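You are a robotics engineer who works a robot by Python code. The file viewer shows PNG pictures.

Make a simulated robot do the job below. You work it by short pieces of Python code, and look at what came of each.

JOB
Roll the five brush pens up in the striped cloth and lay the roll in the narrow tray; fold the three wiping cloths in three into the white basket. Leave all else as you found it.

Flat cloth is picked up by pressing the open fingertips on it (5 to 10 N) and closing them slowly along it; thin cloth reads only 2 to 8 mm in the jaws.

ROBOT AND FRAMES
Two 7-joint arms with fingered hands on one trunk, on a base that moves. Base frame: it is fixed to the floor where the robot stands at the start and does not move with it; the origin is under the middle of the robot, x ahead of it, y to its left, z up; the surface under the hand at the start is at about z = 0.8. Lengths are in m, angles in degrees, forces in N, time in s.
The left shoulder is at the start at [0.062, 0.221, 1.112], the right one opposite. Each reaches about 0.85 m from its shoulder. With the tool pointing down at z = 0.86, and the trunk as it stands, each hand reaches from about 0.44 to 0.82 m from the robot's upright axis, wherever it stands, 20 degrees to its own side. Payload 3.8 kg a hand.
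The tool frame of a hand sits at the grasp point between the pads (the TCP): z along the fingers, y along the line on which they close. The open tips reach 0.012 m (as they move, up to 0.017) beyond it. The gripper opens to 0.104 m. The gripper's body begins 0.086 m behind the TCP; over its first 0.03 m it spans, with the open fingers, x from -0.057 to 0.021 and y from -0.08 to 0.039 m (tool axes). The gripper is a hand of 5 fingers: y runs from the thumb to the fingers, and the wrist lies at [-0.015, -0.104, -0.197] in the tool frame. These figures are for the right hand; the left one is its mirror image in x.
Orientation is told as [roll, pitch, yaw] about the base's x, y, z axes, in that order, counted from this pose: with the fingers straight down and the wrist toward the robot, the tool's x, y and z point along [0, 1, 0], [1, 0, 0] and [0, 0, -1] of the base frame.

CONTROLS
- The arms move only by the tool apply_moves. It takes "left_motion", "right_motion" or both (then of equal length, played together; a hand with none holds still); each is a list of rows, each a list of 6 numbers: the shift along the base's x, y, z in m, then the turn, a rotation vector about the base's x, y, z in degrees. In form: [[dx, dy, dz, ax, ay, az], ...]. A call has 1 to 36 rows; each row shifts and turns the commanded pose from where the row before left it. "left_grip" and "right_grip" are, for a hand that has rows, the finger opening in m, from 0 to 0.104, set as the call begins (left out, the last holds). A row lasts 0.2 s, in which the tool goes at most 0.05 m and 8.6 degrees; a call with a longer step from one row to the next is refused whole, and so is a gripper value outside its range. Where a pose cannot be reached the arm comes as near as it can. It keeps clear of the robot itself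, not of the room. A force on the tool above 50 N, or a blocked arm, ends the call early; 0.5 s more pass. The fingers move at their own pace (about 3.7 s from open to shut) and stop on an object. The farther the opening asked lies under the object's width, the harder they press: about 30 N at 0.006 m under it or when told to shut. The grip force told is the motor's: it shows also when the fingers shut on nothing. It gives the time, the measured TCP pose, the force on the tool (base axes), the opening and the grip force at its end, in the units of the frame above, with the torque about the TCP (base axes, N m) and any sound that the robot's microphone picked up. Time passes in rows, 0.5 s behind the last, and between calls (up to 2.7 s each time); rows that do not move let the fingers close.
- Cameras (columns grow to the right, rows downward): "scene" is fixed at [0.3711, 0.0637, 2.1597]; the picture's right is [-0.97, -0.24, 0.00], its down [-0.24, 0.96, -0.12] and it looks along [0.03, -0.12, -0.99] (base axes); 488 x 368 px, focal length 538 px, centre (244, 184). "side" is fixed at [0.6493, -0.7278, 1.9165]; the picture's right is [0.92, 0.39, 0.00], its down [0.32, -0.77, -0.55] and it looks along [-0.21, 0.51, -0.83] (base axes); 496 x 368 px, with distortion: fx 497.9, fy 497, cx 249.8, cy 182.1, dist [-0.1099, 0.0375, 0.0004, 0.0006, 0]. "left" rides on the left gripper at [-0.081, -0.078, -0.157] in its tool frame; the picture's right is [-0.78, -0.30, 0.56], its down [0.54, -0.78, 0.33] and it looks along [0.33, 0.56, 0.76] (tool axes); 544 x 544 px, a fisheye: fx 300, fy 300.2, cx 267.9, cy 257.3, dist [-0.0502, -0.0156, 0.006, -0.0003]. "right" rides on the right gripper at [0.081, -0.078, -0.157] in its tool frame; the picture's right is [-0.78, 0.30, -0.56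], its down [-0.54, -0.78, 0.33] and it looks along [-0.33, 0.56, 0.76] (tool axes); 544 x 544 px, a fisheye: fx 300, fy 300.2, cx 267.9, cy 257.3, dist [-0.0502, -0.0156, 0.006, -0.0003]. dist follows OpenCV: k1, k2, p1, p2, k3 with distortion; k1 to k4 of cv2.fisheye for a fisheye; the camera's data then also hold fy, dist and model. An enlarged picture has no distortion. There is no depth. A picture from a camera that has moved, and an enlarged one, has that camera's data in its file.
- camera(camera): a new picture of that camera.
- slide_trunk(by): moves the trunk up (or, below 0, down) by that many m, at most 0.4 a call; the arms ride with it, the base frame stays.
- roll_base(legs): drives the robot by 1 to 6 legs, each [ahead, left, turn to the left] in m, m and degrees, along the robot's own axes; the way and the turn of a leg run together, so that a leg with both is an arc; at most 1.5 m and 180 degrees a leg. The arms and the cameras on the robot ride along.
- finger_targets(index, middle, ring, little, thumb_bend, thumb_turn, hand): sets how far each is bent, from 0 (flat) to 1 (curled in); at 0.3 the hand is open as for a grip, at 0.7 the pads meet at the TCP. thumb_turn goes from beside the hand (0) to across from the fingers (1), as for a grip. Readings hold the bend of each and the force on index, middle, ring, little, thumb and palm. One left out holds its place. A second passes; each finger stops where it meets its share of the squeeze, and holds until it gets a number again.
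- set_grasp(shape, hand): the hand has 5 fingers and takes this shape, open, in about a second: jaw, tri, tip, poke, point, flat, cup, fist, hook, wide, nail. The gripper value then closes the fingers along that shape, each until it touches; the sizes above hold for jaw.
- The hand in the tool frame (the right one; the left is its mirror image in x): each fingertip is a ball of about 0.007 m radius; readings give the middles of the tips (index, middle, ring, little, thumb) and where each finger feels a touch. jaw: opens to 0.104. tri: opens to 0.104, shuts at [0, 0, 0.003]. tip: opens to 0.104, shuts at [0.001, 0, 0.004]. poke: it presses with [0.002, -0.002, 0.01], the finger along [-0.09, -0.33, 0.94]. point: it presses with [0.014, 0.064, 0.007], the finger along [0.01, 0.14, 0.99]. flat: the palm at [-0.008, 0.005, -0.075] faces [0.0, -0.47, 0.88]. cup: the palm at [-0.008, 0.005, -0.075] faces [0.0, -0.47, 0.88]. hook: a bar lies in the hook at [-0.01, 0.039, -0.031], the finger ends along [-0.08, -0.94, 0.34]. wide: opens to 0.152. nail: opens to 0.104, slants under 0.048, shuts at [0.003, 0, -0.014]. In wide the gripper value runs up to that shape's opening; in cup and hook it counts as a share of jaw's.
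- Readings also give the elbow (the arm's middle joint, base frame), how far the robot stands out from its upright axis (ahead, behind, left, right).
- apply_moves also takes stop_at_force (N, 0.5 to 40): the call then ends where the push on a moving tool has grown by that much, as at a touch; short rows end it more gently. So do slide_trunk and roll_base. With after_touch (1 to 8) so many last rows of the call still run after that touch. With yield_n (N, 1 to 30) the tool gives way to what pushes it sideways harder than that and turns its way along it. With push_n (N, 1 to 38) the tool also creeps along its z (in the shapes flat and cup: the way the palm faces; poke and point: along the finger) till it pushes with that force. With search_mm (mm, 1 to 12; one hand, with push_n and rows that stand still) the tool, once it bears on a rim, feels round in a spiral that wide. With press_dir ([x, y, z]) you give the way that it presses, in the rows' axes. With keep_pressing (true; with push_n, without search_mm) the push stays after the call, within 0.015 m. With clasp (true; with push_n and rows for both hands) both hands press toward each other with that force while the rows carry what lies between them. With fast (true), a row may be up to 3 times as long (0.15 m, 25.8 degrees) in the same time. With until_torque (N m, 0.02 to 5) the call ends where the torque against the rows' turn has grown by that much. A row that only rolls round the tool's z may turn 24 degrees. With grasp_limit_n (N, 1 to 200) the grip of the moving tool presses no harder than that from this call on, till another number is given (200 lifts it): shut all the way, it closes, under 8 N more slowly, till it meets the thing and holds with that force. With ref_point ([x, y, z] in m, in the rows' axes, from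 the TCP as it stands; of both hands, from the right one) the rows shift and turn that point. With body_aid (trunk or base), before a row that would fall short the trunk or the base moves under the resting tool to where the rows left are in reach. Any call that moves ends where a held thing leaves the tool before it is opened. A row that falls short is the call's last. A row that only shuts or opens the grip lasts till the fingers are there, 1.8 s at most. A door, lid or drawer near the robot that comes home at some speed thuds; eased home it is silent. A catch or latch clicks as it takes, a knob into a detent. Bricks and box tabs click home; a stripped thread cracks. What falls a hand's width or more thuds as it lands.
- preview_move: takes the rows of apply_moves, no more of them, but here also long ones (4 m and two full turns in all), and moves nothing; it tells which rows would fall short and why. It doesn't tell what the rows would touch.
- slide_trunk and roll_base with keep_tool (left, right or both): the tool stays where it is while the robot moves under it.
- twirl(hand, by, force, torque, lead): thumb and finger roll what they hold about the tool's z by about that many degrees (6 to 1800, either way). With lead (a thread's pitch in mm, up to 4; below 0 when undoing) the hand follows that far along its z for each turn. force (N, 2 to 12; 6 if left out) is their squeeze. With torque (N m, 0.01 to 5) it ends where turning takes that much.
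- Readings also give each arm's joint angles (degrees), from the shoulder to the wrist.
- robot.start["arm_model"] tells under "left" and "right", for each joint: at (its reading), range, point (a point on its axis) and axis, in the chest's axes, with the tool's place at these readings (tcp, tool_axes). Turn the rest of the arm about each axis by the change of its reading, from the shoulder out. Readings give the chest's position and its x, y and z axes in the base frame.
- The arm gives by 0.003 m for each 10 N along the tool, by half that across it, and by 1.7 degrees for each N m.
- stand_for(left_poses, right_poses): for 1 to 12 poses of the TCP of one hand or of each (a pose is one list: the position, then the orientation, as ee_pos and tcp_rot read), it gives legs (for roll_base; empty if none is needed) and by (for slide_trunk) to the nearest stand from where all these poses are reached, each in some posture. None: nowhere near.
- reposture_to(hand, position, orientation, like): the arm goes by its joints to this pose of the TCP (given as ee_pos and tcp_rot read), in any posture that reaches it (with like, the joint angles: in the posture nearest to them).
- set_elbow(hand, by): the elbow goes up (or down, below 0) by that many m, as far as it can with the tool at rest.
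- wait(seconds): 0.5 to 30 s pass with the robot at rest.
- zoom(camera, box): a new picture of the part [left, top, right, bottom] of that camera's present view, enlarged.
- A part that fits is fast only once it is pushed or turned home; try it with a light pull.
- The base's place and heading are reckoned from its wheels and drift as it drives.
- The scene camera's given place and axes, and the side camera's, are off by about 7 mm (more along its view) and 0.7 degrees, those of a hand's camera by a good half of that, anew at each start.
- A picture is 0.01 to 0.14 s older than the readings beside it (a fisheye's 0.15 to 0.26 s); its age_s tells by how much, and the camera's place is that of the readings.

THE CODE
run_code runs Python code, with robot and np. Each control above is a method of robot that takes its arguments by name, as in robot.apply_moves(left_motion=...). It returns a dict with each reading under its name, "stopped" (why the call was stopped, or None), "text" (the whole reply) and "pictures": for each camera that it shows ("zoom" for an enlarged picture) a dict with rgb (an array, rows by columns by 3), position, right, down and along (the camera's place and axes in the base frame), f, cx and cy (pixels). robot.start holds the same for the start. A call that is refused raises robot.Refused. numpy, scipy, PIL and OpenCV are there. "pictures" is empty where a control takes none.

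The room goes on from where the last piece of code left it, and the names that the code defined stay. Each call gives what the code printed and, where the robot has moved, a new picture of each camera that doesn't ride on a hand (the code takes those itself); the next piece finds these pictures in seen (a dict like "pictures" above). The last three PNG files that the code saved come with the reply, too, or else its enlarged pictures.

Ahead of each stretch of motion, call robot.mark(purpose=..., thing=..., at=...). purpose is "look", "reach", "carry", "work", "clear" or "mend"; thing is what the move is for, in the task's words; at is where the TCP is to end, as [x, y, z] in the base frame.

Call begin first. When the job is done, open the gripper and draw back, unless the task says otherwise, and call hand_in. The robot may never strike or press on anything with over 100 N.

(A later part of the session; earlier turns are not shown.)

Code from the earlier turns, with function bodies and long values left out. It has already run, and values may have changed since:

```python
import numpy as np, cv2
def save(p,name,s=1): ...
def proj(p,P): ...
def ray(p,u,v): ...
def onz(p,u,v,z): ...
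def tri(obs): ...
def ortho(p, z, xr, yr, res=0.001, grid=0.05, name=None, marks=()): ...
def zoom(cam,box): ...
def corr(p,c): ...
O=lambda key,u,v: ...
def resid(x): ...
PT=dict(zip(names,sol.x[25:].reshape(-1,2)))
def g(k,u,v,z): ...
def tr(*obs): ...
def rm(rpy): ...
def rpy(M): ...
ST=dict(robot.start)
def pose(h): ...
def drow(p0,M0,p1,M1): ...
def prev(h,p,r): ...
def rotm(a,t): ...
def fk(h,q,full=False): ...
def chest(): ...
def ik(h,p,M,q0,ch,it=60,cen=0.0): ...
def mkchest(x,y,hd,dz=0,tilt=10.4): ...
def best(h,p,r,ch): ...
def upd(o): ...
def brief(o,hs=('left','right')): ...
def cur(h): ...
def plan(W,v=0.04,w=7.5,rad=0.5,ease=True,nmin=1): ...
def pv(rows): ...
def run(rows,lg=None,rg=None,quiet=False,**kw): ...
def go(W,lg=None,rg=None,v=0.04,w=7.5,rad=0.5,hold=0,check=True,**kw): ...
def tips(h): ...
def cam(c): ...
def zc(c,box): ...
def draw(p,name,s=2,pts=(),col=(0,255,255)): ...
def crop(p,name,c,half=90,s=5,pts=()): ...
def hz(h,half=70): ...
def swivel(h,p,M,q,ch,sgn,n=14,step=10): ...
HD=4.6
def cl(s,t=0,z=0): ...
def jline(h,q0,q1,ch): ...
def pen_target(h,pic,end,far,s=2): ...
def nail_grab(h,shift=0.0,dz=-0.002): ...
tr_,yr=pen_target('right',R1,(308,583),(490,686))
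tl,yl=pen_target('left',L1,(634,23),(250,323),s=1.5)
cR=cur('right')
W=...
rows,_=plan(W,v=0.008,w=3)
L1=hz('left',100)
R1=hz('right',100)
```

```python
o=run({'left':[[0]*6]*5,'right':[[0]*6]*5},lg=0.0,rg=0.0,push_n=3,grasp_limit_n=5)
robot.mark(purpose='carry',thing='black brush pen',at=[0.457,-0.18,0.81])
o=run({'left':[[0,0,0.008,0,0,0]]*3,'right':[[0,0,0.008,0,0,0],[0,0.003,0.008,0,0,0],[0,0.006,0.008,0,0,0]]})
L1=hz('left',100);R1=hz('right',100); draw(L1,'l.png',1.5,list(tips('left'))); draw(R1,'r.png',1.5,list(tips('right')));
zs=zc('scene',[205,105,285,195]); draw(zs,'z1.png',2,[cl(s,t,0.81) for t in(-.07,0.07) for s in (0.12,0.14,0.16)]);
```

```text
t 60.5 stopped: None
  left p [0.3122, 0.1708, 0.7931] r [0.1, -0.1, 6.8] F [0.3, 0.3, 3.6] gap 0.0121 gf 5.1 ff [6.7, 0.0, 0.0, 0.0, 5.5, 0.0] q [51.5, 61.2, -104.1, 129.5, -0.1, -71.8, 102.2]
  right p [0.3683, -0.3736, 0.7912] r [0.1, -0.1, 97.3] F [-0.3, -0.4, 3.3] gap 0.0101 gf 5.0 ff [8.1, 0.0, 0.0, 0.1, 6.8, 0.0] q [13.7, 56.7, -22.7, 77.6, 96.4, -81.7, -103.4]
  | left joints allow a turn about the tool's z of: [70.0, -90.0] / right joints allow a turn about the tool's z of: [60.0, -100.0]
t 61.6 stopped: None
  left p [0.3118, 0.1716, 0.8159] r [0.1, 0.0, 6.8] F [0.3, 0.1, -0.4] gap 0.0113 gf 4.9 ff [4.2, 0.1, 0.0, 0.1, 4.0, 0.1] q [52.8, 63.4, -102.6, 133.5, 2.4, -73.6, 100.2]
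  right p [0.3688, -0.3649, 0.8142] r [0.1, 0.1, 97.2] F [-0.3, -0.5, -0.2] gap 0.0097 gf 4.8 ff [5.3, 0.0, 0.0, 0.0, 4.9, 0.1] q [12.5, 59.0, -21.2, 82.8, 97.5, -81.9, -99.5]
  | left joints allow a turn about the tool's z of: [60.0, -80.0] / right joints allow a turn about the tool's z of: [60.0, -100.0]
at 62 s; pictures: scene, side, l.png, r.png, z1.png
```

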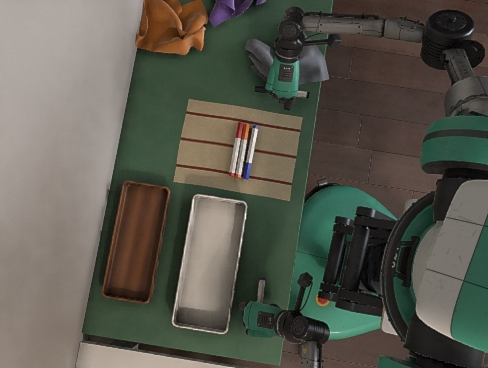

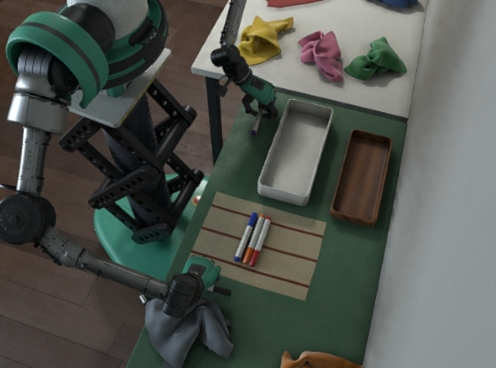

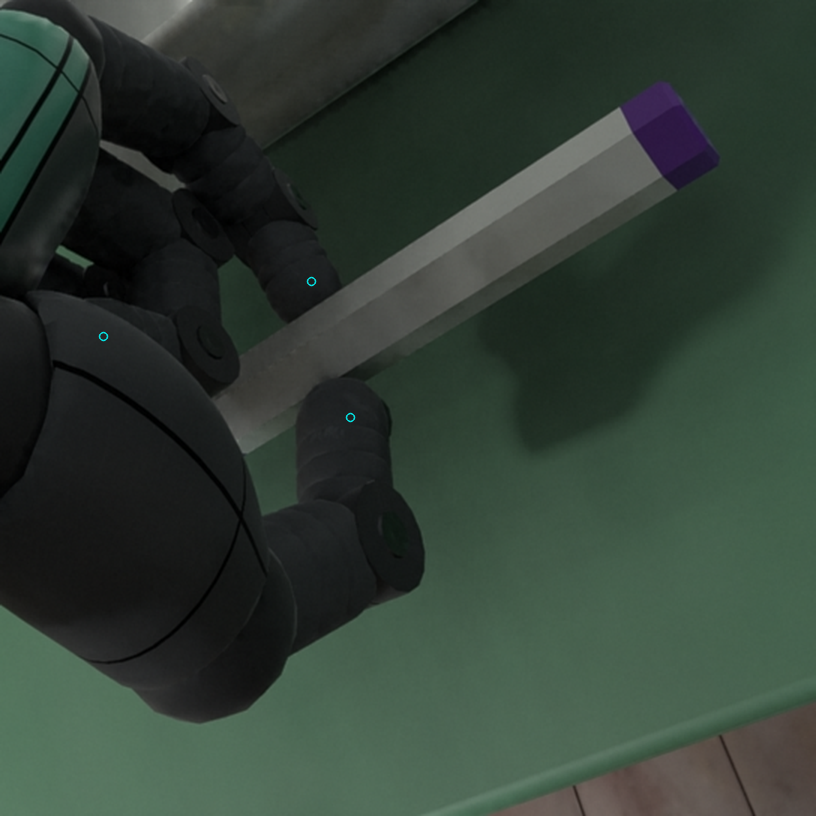

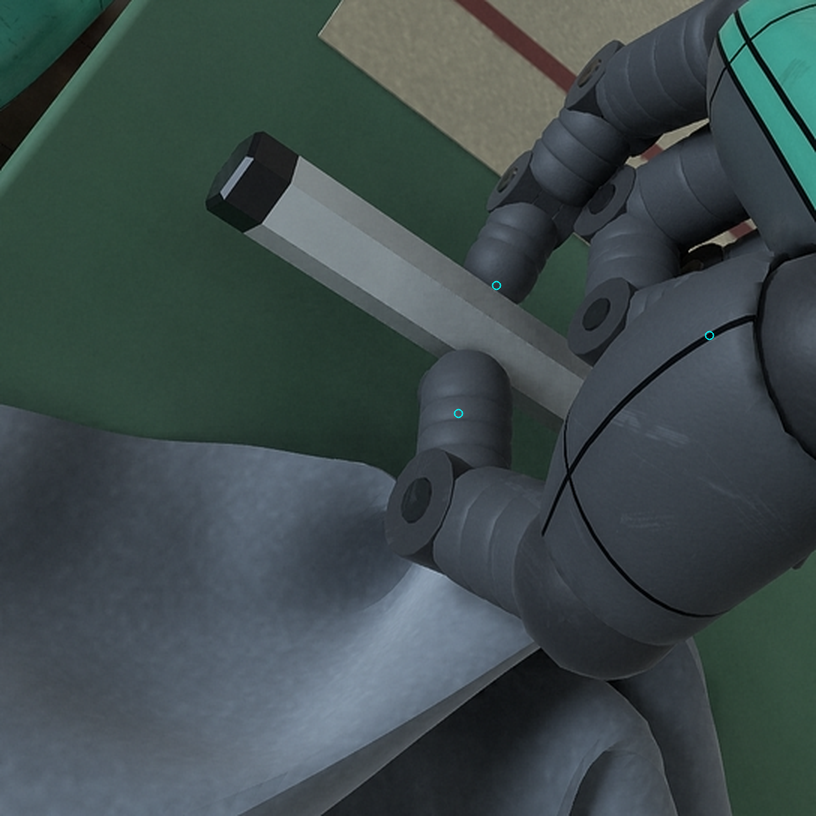

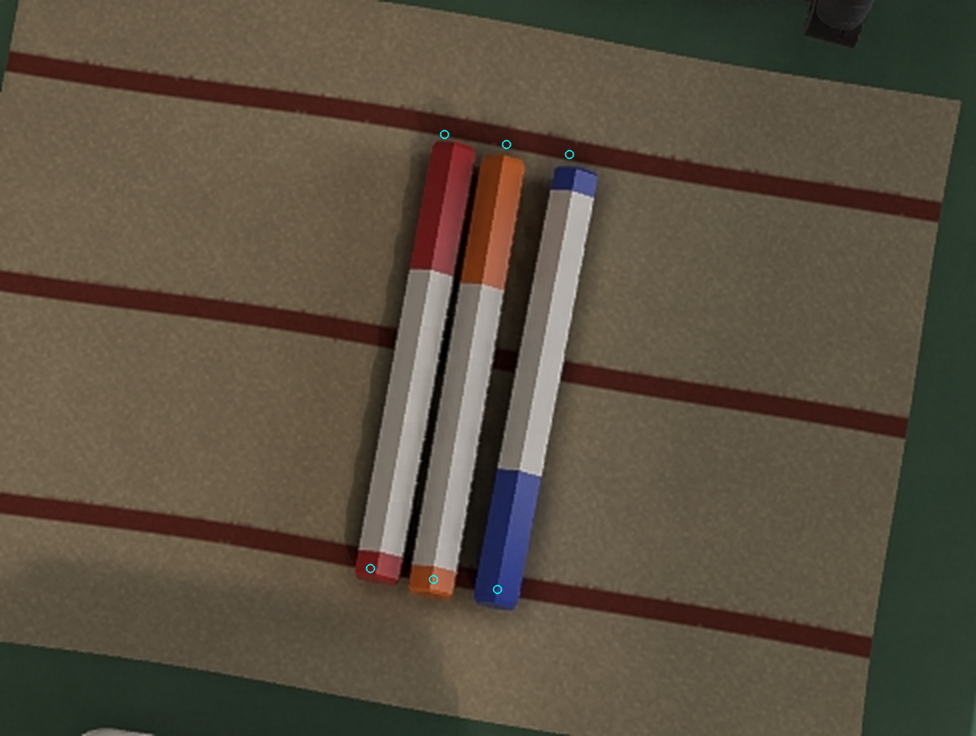

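```python
p=cl(0.1487,0.022)+[-0.001,-0.004,0]
cR=cur('right'); cL=cur('left')
W={'right':[[0.375,-0.325,0.865,0,0,85],[p[0]-0.01,p[1]-0.02,0.86,0,0,14],[p[0],p[1],0.818,0,0,3]],
   'left':[[0.312,0.17,0.865,0,0,5],[0.33,0.155,0.885,0,0,0],[0.34,0.15,0.885,0,0,0]]}
o=go(W,v=0.036,w=7)
zs=zc('scene',[205,105,285,195]); draw(zs,'z1.png',2,[cl(0.1487,t,0.823) for t in(-.066,0.074)]); R1=cam('right'); draw(R1,'r.png',2)
zs=zc('scene',[235,15,345,105]); draw(zs,'z2.png',2);
```

```text
preview 15 rows: every row is in reach
t 65.1 stopped: None
  right p [0.4555, -0.1826, 0.8184] r [-0.1, -0.4, 3.2] F [-0.4, -0.3, -0.3] gap 0.0097 gf 5.0 ff [5.2, 0.0, 0.0, 0.0, 4.8, 0.0] q [7.0, 33.9, -27.1, 110.9, 12.1, -64.8, 33.8]
  left p [0.3403, 0.1502, 0.8849] r [0.0, 0.0, 0.4] F [0.0, 0.1, -0.2] gap 0.0113 gf 5.0 ff [4.1, 0.0, 0.0, 0.0, 4.0, 0.0] q [61.7, 64.4, -97.0, 139.0, 16.1, -74.4, 89.0]
  | left joints allow a turn about the tool's z of: [250.0, -80.0] / right joints allow a turn about the tool's z of: [110.0, -210.0]
at 65 s; pictures: scene, side, z1.png, r.png, z2.png
```

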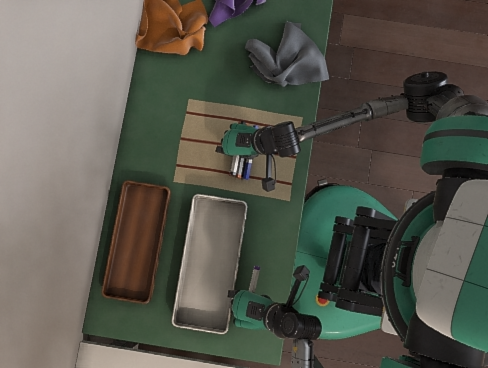

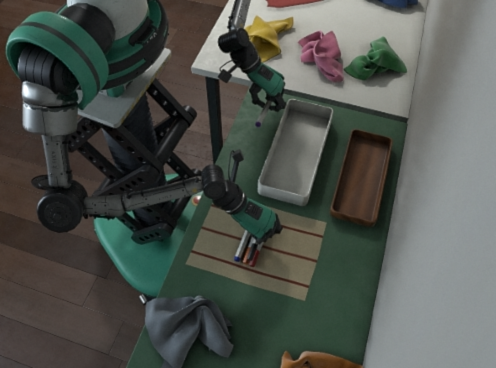

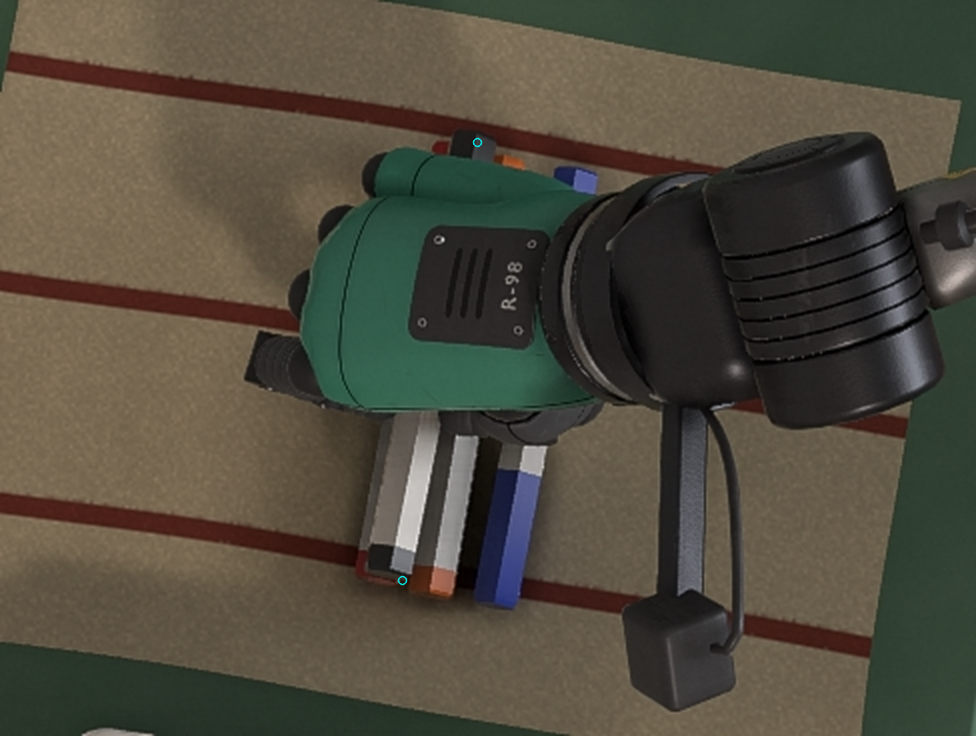

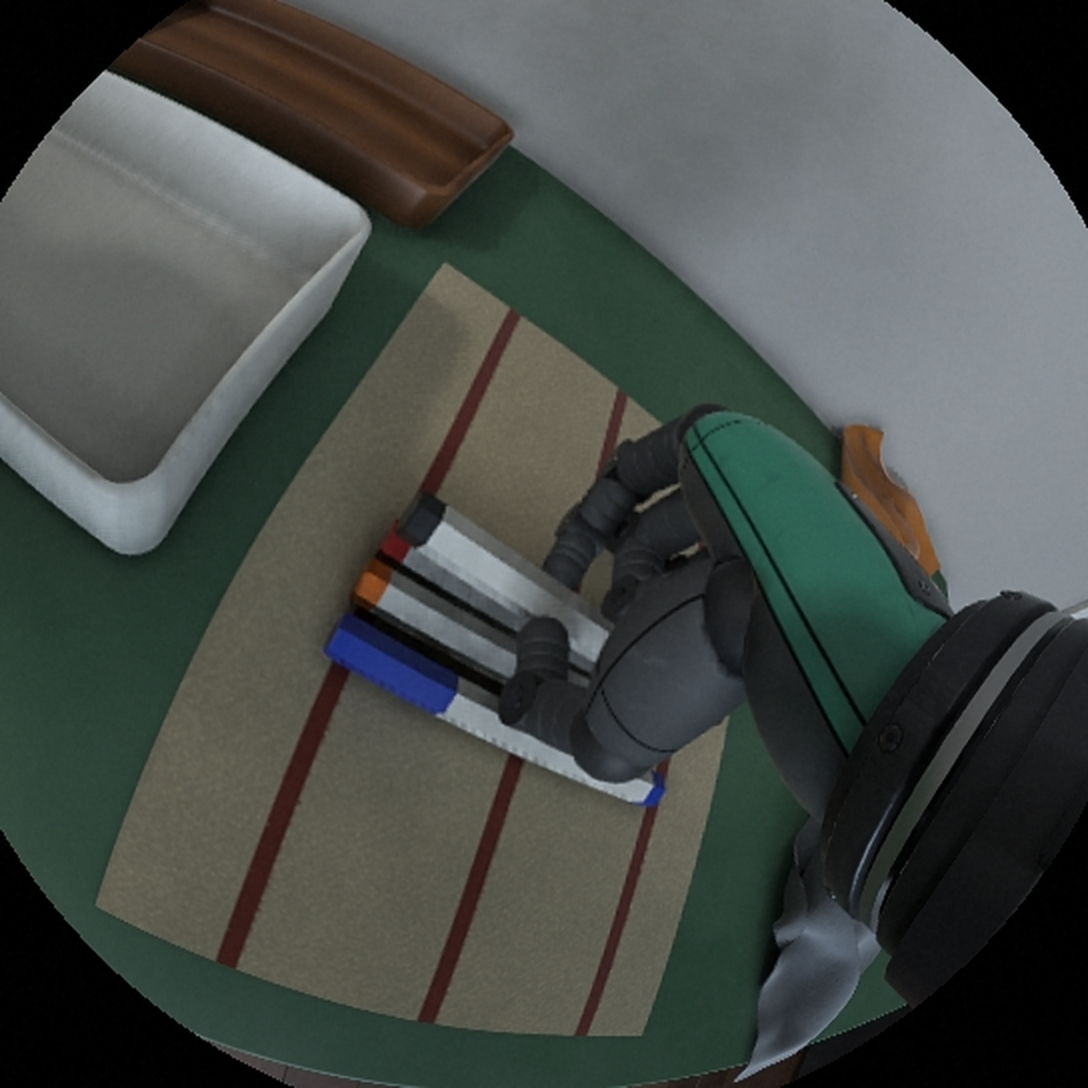

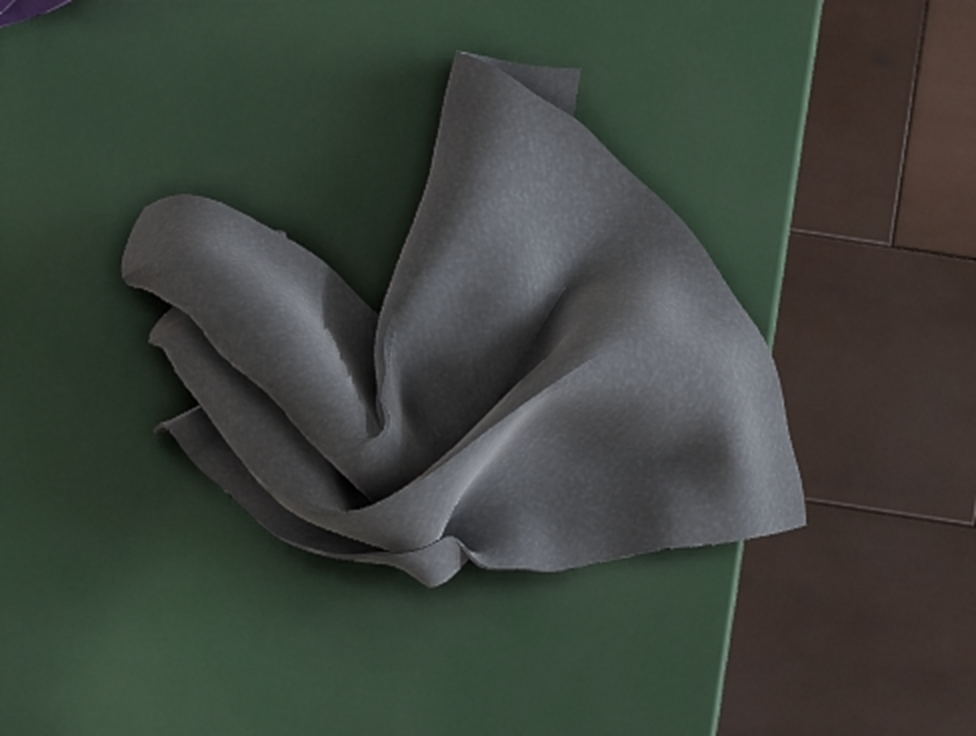

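```python
o=run({'right':[[-0.0028,0.0022,-0.003,0,0,0.9],[0,0,-0.0045,0,0,0]]})
robot.mark(purpose='clear',thing='black brush pen',at=[0.45,-0.2,0.89])
o=run({'right':[[0]*6]*2+[[0,0,0.008,0,0,0],[0,0,0.025,0,0,0],[0,0,0.03,0,0,0],[0,0,0.015,0,0,0]]},rg=0.028)
robot.mark(purpose='carry',thing='purple brush pen',at=[0.437,-0.19,0.825])
o=upd(robot.roll_base(legs=[[0.011,-0.224,4.7]])); brief(o); print(ST['robot x, y, heading'],ST['chest position'])
zs=zc('scene',[205,105,285,195]); draw(zs,'z1.png',2,[cl(s,t,0.82) for t in(-.066,0.074) for s in (0.13,0.1487)])
L1=cam('left');R1=cam('right'); draw(L1,'l.png',2); draw(R1,'r.png',2);
```

```text
t 66.1 stopped: None
  right p [0.4525, -0.18, 0.8103] r [0.0, -0.3, 4.0] F [-0.3, -0.3, -0.2] gap 0.0097 gf 5.4 ff [5.2, 0.0, 0.0, 0.0, 4.6, 0.0] q [6.4, 33.8, -27.5, 110.2, 12.0, -63.5, 33.5]
  | right joints allow a turn about the tool's z of: [110.0, -210.0]
t 68.5 stopped: None
  right p [0.4529, -0.1803, 0.8884] r [0.1, -0.4, 4.0] F [-0.2, 0.3, 0.0] gap 0.0277 gf 0.0 ff [0.0, 0.0, 0.1, 0.0, 0.0, 0.0] q [10.2, 35.8, -24.0, 119.9, 17.5, -75.6, 32.6]
  | right joints allow a turn about the tool's z of: [90.0, -210.0]
t 70.5 stopped: None
  left p [0.3464, -0.0421, 0.8848] r [-0.1, 0.0, 5.2] F [0.1, 0.4, -0.4] gap 0.0113 gf 5.2 ff [4.1, 0.0, 0.0, 0.0, 4.0, 0.0] q [61.7, 64.4, -97.0, 139.0, 16.2, -74.5, 88.9]
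  right p [0.4856, -0.3619, 0.8891] r [-0.1, -0.3, 8.8] F [-0.3, 0.0, -0.2] gap 0.0277 gf 0.1 ff [0.0, 0.0, 0.0, 0.1, 0.1, 0.1] q [10.2, 35.8, -24.0, 119.9, 17.6, -75.7, 32.7]
[0.0208, -0.2229, 4.8] [0.0042, -0.2203, 1.2503]
at 71 s; pictures: scene, side, z1.png, l.png, r.png
```

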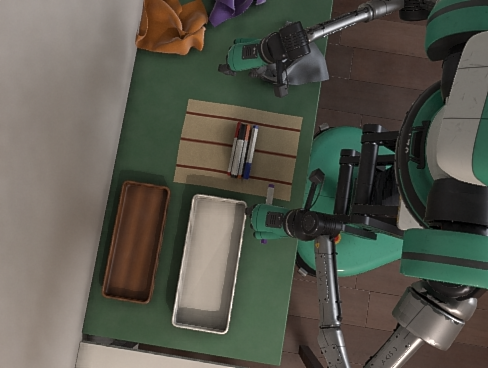

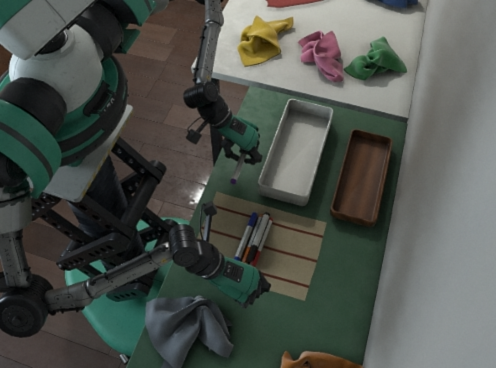

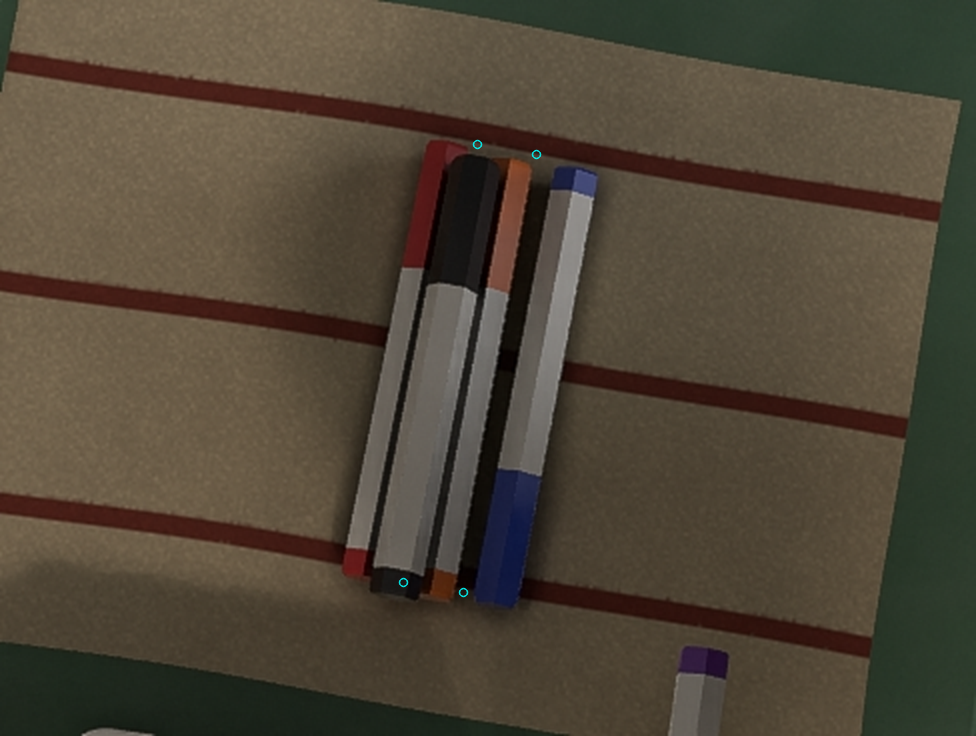

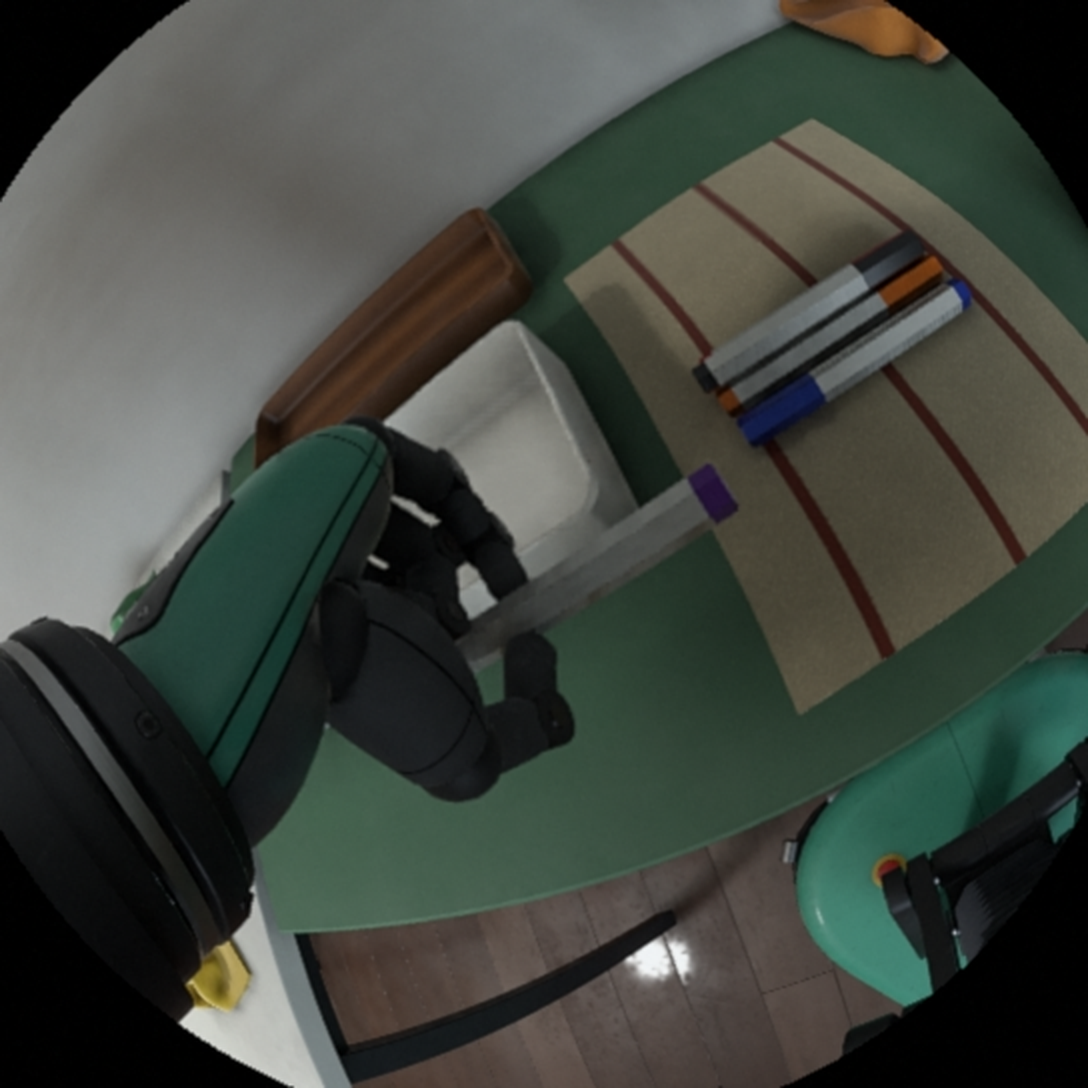

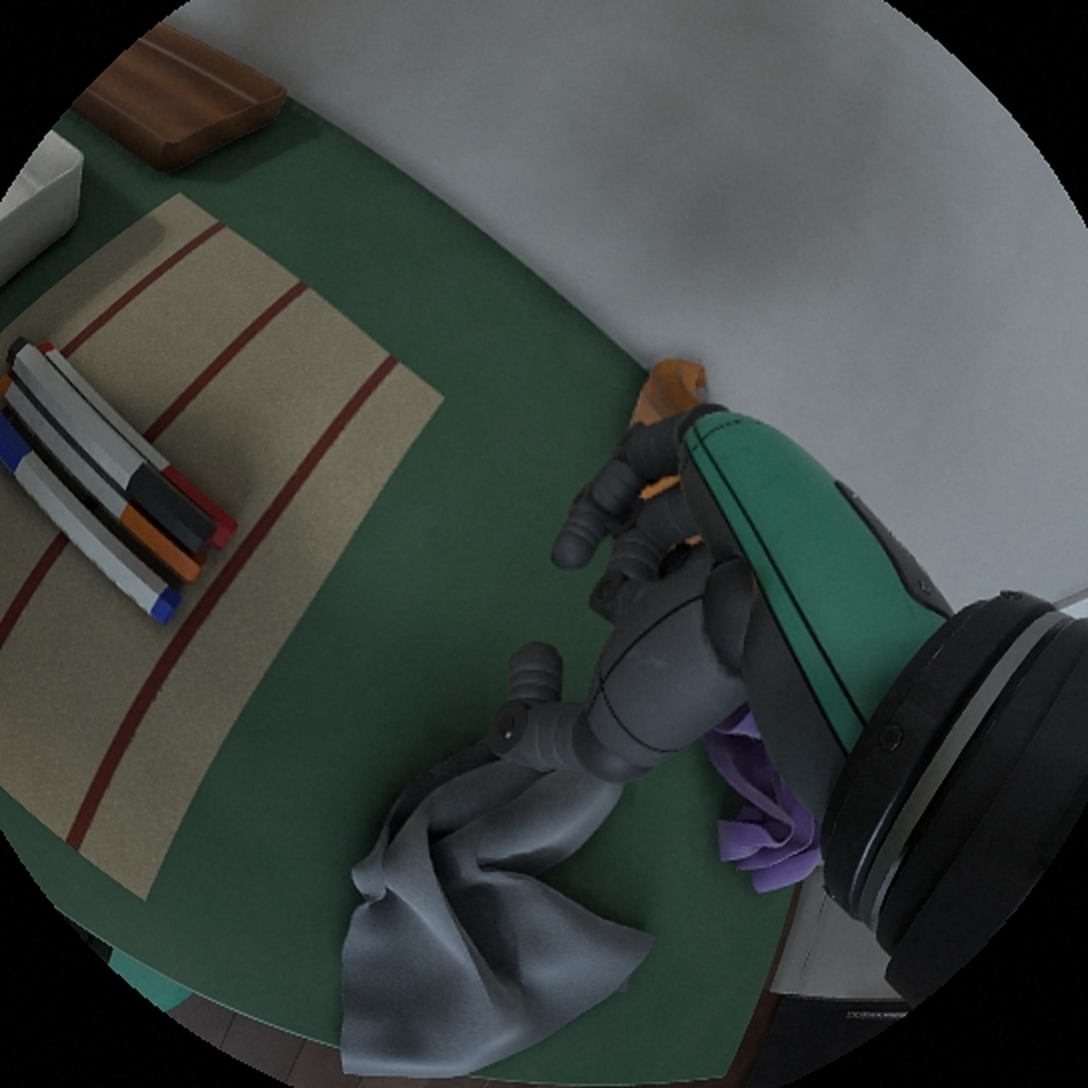

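```python
zc_=0.802
print('L',onz(L1,565/2,279/2,zc_)[:2]-PT['FL'],onz(L1,812/2,119/2,zc_)[:2]-PT['FR'],onz(L1,801/2,714/2,zc_)[:2]-PT['NL'])
print('R',onz(R1,179/2,193/2,zc_)[:2]-PT['FL'],onz(R1,444/2,398/2,zc_)[:2]-PT['FR'],onz(R1,146/2,900/2,zc_)[:2]-PT['NR'])
a=onz(L1,745/2,433/2,0.81);b=onz(L1,965/2,292/2,0.81); a2=onz(L1,724/2,403/2,0.81);b2=onz(L1,938/2,266/2,0.81)
print('groove',(a+b+a2+b2)/4,cl(0.129,0.004))
```

```text
L [-0.0091  0.0035] [-0.0084  0.0076] [-0.0039  0.0042]
R [-0.0118 -0.0076] [-0.0132  0.0049] [0.0014 0.0064]
groove [ 0.4313 -0.192   0.81  ] [ 0.4383 -0.1984  0.    ]
at 71 s; pictures: none, as the robot has not moved
```

```python
W={'left':[[0.41,-0.17,0.885,0,0,4.6],[0.4325,-0.190,0.85,0,0,4.6],[0.4325,-0.190,0.829,0,0,4.6]]}
o=go(W,v=0.036,w=7)
zs=zc('scene',[205,105,285,195]); draw(zs,'z1.png',2,[cl(0.129,t,0.834) for t in(-.065,0.075)]); R1=zc('right',[0,130,190,340]); draw(R1,'r.png',1.6);
```

```text
preview 7 rows: every row is in reach
t 72.4 stopped: None
  left p [0.4326, -0.1921, 0.8289] r [0.1, 0.2, 4.6] F [0.0, 0.1, -0.6] gap 0.0113 gf 5.1 ff [4.1, 0.0, 0.0, 0.0, 3.9, 0.1] q [59.6, 26.9, -94.7, 106.8, 18.1, -79.0, 90.6]
  | left joints allow a turn about the tool's z of: [70.0, -100.0]
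at 72 s; pictures: scene, side, z1.png, r.png
```

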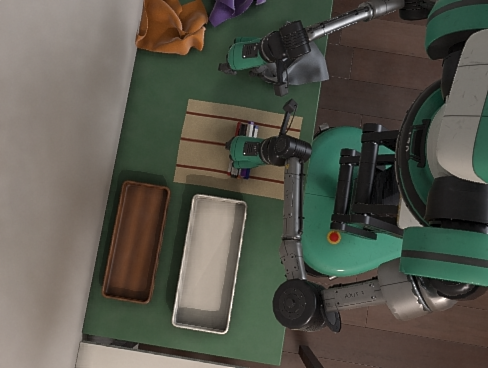

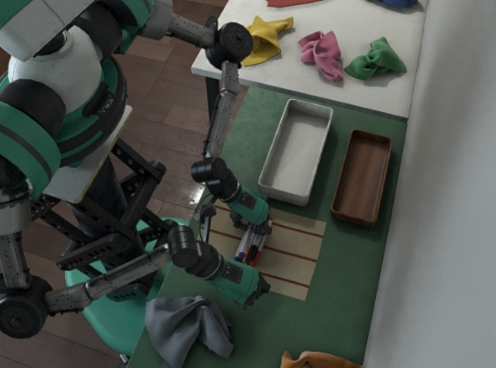

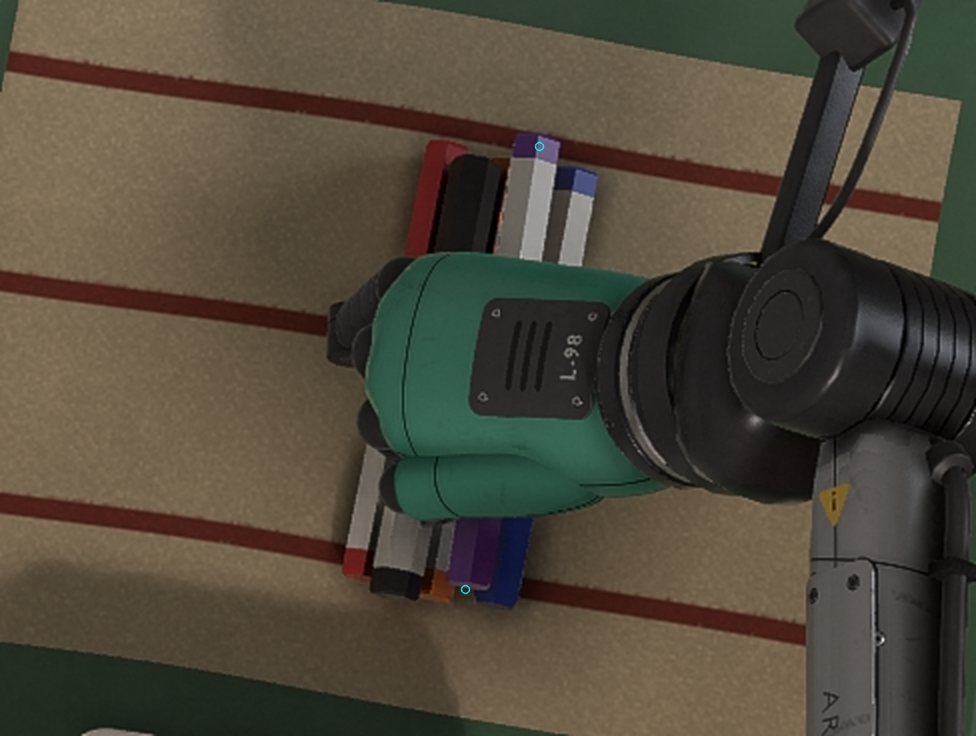

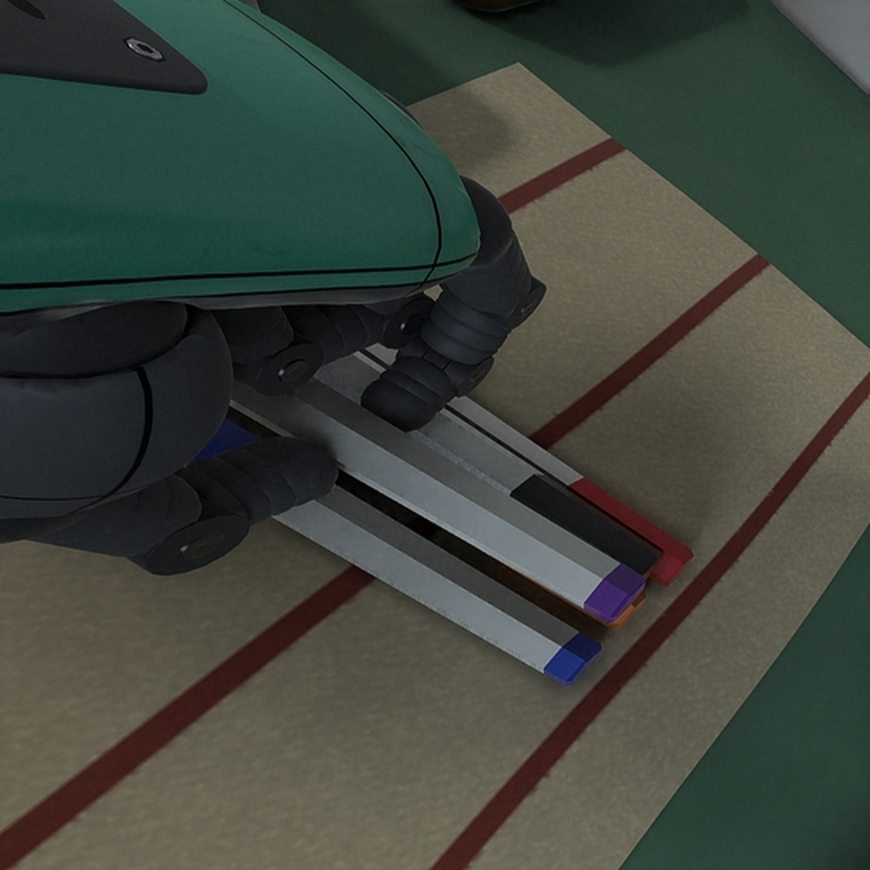

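```python
o=run({'left':[[0,0.003,-0.008,0,0,-0.5]]})
robot.mark(purpose='clear',thing='purple brush pen',at=[0.39,-0.15,0.87])
o=run({'left':[[0]*6]*2+[[0,0,0.008,0,0,0],[-0.005,0.005,0.02,0,0,-2],[-0.02,0.02,0.017,0,0,-6],[-0.015,0.015,0.003,0,0,-6]]},lg=0.028)
robot.mark(purpose='reach',thing='near corners of the striped cloth',at=[0.335,-0.29,0.815])
o=upd(robot.set_grasp(shape='jaw',hand='left')); o=upd(robot.set_grasp(shape='jaw',hand='right'))
OFF=np.array([-0.007,0.006,0])
def P6(p,r): return list(p)+list(r)
pl=cl(0.026,0.085,0.845)+OFF; pr=cl(0.026,-0.085,0.845)+OFF
W={'left':[P6(pl+[0.005,0,0.025],[0,0,HD-38]),P6(pl,[0,0,HD-45])],'right':[P6(pr+[0.02,-0.01,0.045],[0,0,HD+38]),P6(pr,[0,0,HD+45])]}
o=go(W,lg=0.036,rg=0.036,grasp_limit_n=15)
L1=cam('left');R1=cam('right'); draw(L1,'l.png',2,[np.r_[t[:2],0.802] for t in tips('left')]); draw(R1,'r.png',2,[np.r_[t[:2],0.802] for t in tips('right')])
zs=zc('scene',[205,105,285,195]); draw(zs,'z1.png',2);
```

```text
t 73.0 stopped: None
  left p [0.4325, -0.189, 0.8215] r [0.1, 0.1, 4.1] F [0.6, -0.2, -0.6] gap 0.0113 gf 5.2 ff [4.6, 0.1, 0.1, 0.0, 4.5, 0.0] q [59.8, 27.3, -96.0, 106.1, 17.6, -77.2, 91.1]
  | left joints allow a turn about the tool's z of: [70.0, -110.0]
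t 75.5 stopped: None
  left p [0.3931, -0.1488, 0.8695] r [0.1, -0.3, -9.9] F [0.2, -0.1, -0.5] gap 0.0281 gf 0.0 ff [0.0, 0.0, 0.0, 0.0, 0.0, 0.0] q [64.8, 43.3, -97.4, 124.4, 20.5, -70.8, 80.0]
  | left joints allow a turn about the tool's z of: [60.0, -100.0]
preview 7 rows: every row is in reach
t 79.3 stopped: None
  left p [0.3218, -0.1199, 0.845] r [0.1, 0.3, -40.6] F [0.5, -0.2, 0.0] gap 0.0359 gf 0.1 ff [0.0, 0.1, 0.0, 0.0, 0.0, 0.0] q [67.2, 59.3, -107.7, 131.7, 21.9, -44.2, 52.5]
  right p [0.3358, -0.2894, 0.8447] r [-0.2, 0.0, 49.7] F [-0.2, 0.4, -0.1] gap 0.0339 gf 0.1 ff [0.0, 0.1, 0.1, 0.0, 0.0, 0.0] q [-2.5, 47.7, -34.8, 132.4, 28.7, -58.2, 8.0]
  | left joints allow a turn about the tool's z of: [30.0, -120.0] / right joints allow a turn about the tool's z of: [90.0, -220.0]
at 79 s; pictures: scene, side, l.png, r.png, z1.png
```

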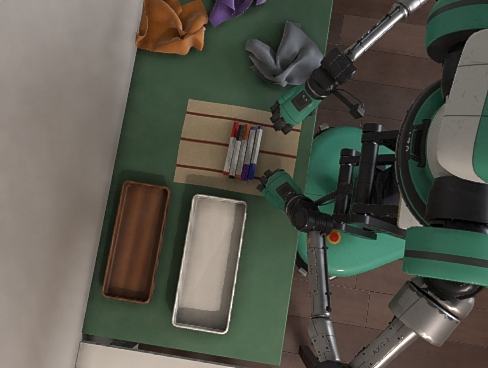

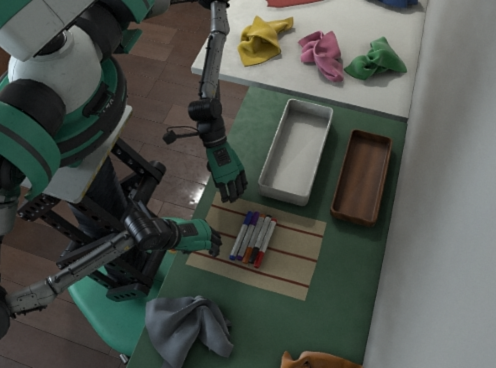

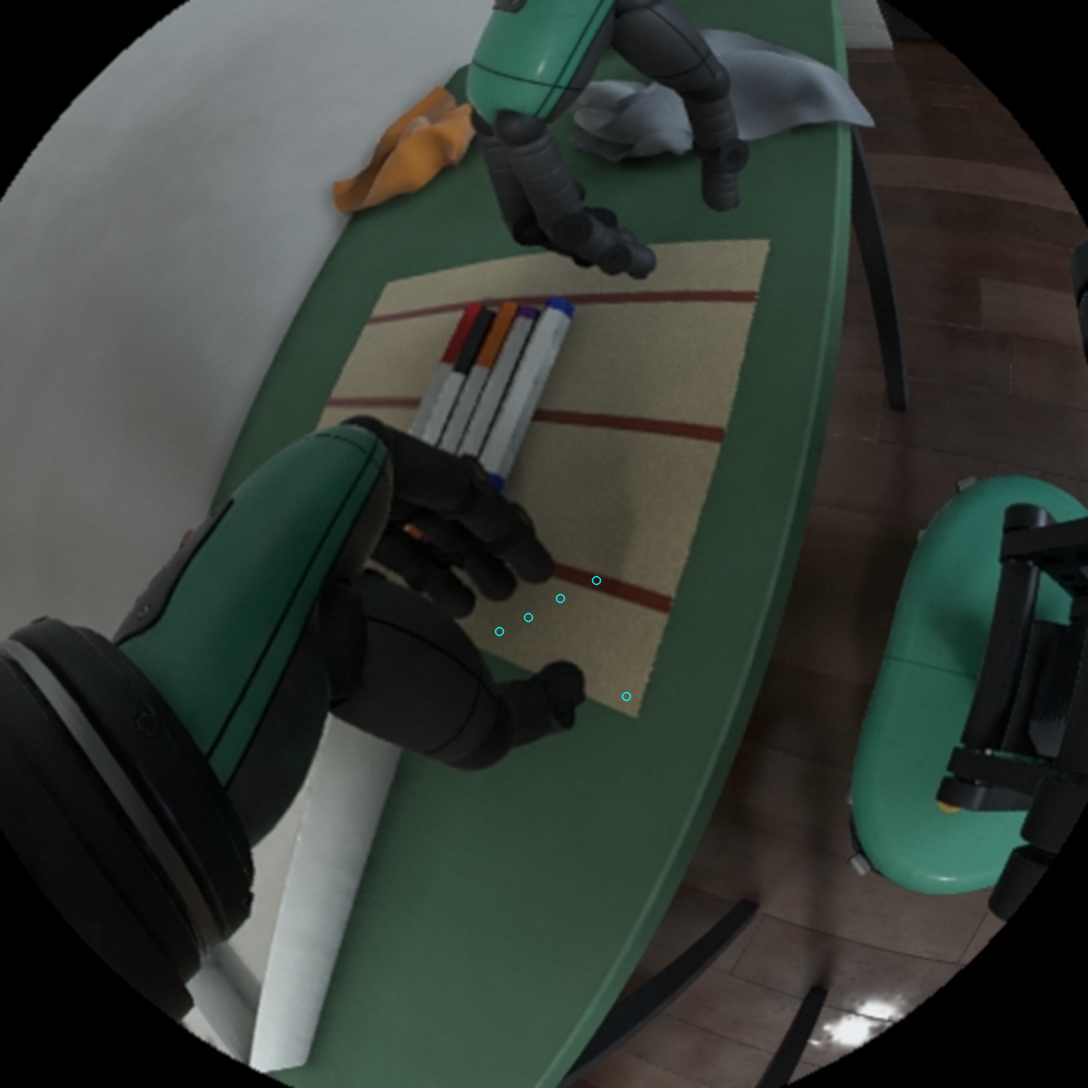

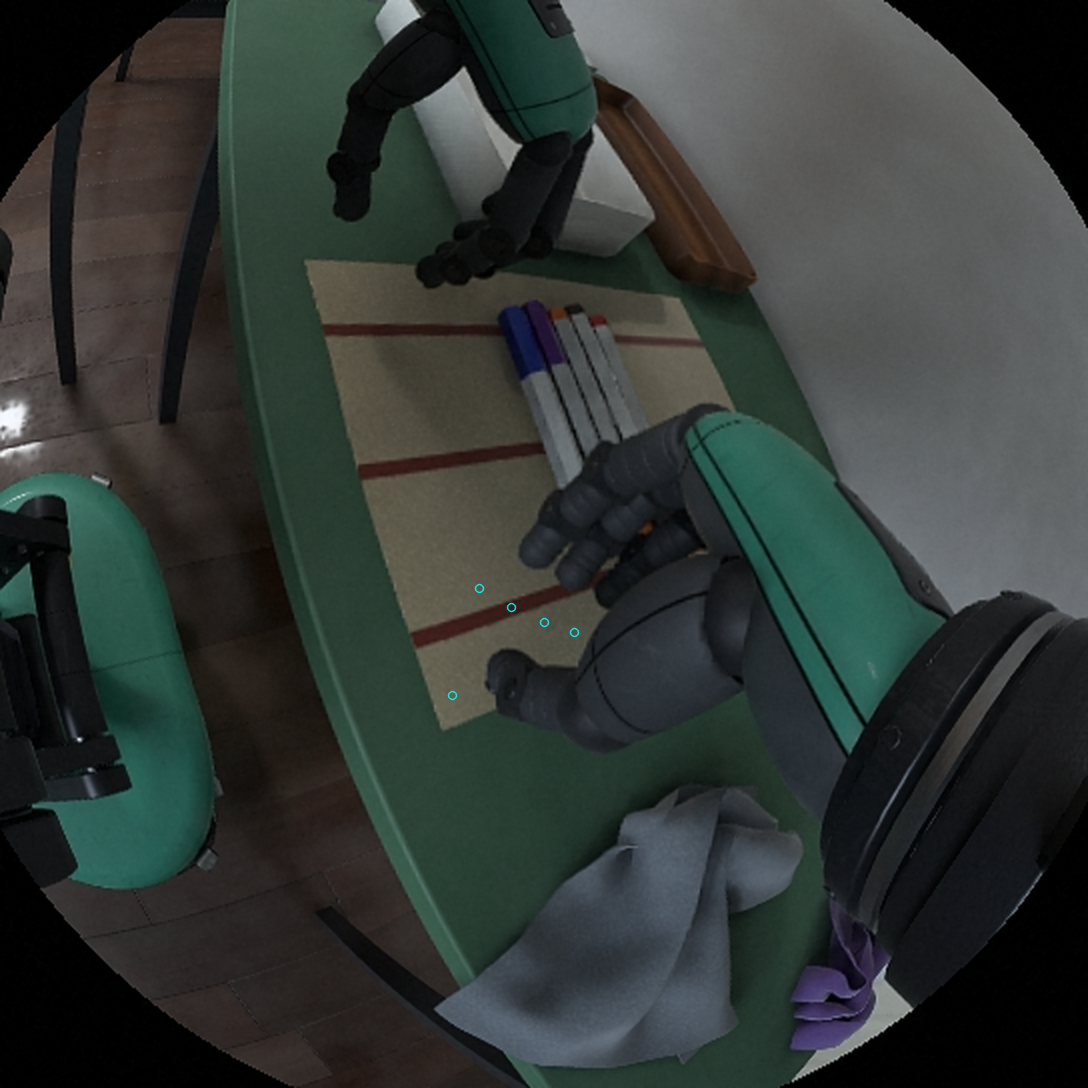

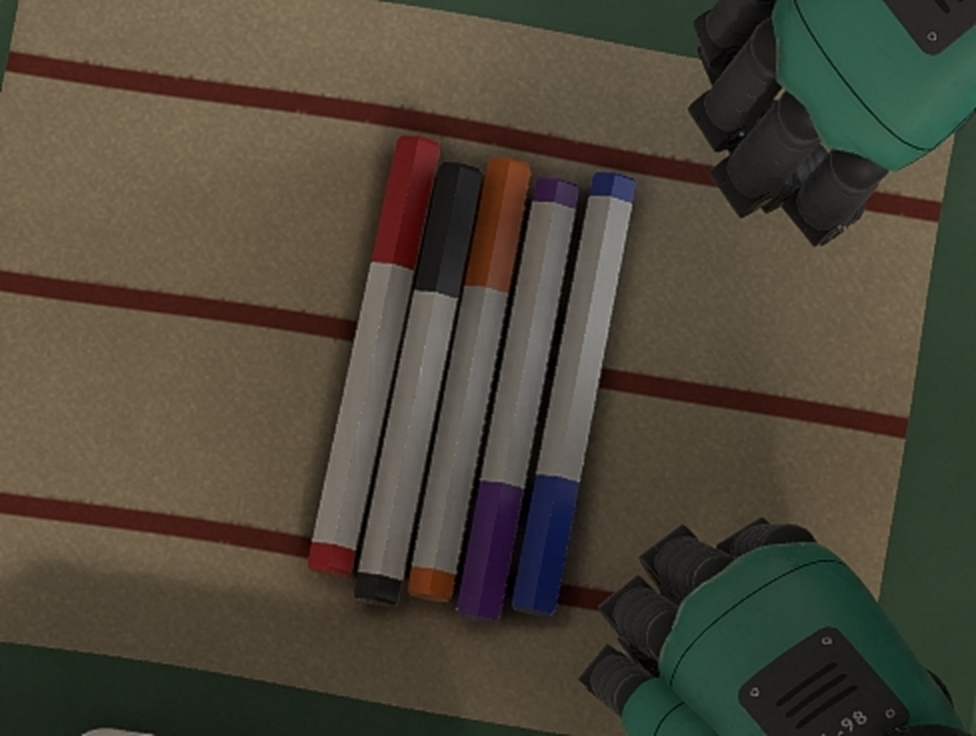

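```python
NLt=onz(L1,637/2,717/2,0.802); NRt=onz(R1,442/2,730/2,0.802); print(NLt,NRt,np.linalg.norm(NLt-NRt))
cL=cur('left'); cR=cur('right')
o=go({'left':[cL+[0.001,-0.001,-0.029,0,0,0]],'right':[cR+[0,-0.001,-0.029,0,0,0]]},v=0.015,check=False,quiet=True)
o=run({'left':[[0]*6]*4,'right':[[0]*6]*4},push_n=7)
def ydir(h): d=pose(h)[1][:,1].copy(); d[2]=0; return d/np.linalg.norm(d)
def pinch_rows(h,adv,n=6,tail=3): return [list(ydir(h)*adv/n)+[0,0,0]]*n+[[0]*6]*tail
o=run({h:pinch_rows(h,0.015) for h in('left','right')},lg=0.0,rg=0.0,push_n=7,grasp_limit_n=15)
draw(hz('left',100),'l.png',1.5); draw(hz('right',100),'r.png',1.5); L1=cam('left'); draw(L1,'l2.png',2);
```

```text
[ 0.2967 -0.1     0.802 ] [ 0.3145 -0.3175  0.802 ] 0.21819096919235895
t 81.9 stopped: None
  left p [0.3238, -0.122, 0.8122] r [0.0, -0.1, -40.5] F [0.4, 0.4, 6.7] gap 0.0367 gf 0.1 ff [0.0, 0.0, 0.1, 0.1, 1.5, 0.0] q [62.4, 56.5, -107.4, 126.2, 16.6, -41.4, 54.6]
  right p [0.3353, -0.2899, 0.8082] r [-0.2, 0.0, 49.7] F [-0.2, -0.9, 9.1] gap 0.0363 gf 0.1 ff [0.0, 0.0, 0.0, 0.0, 0.5, 0.1] q [-3.8, 46.0, -36.9, 126.7, 26.3, -53.0, 6.3]
  | left joints allow a turn about the tool's z of: [30.0, -90.0] / right joints allow a turn about the tool's z of: [80.0, -230.0]
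t 84.2 stopped: None
  left p [0.3331, -0.1317, 0.8134] r [0.0, 0.2, -40.6] F [-2.4, 0.8, 11.0] gap 0.0 gf 10.3 ff [0.0, 0.1, 0.0, 0.0, 12.0, 0.0] q [63.2, 53.9, -106.7, 124.5, 19.1, -42.2, 53.9]
  right p [0.3447, -0.278, 0.8089] r [-0.2, -0.1, 49.7] F [-1.0, -1.5, 7.1] gap 0.0 gf 14.6 ff [0.0, 0.0, 0.0, 0.1, 2.2, 0.1] q [-1.1, 43.2, -38.1, 124.9, 26.2, -54.7, 5.6]
  | left joints allow a turn about the tool's z of: [30.0, -90.0] / right joints allow a turn about the tool's z of: [80.0, -220.0]
at 85 s; pictures: scene, side, l.png, r.png, l2.png
```

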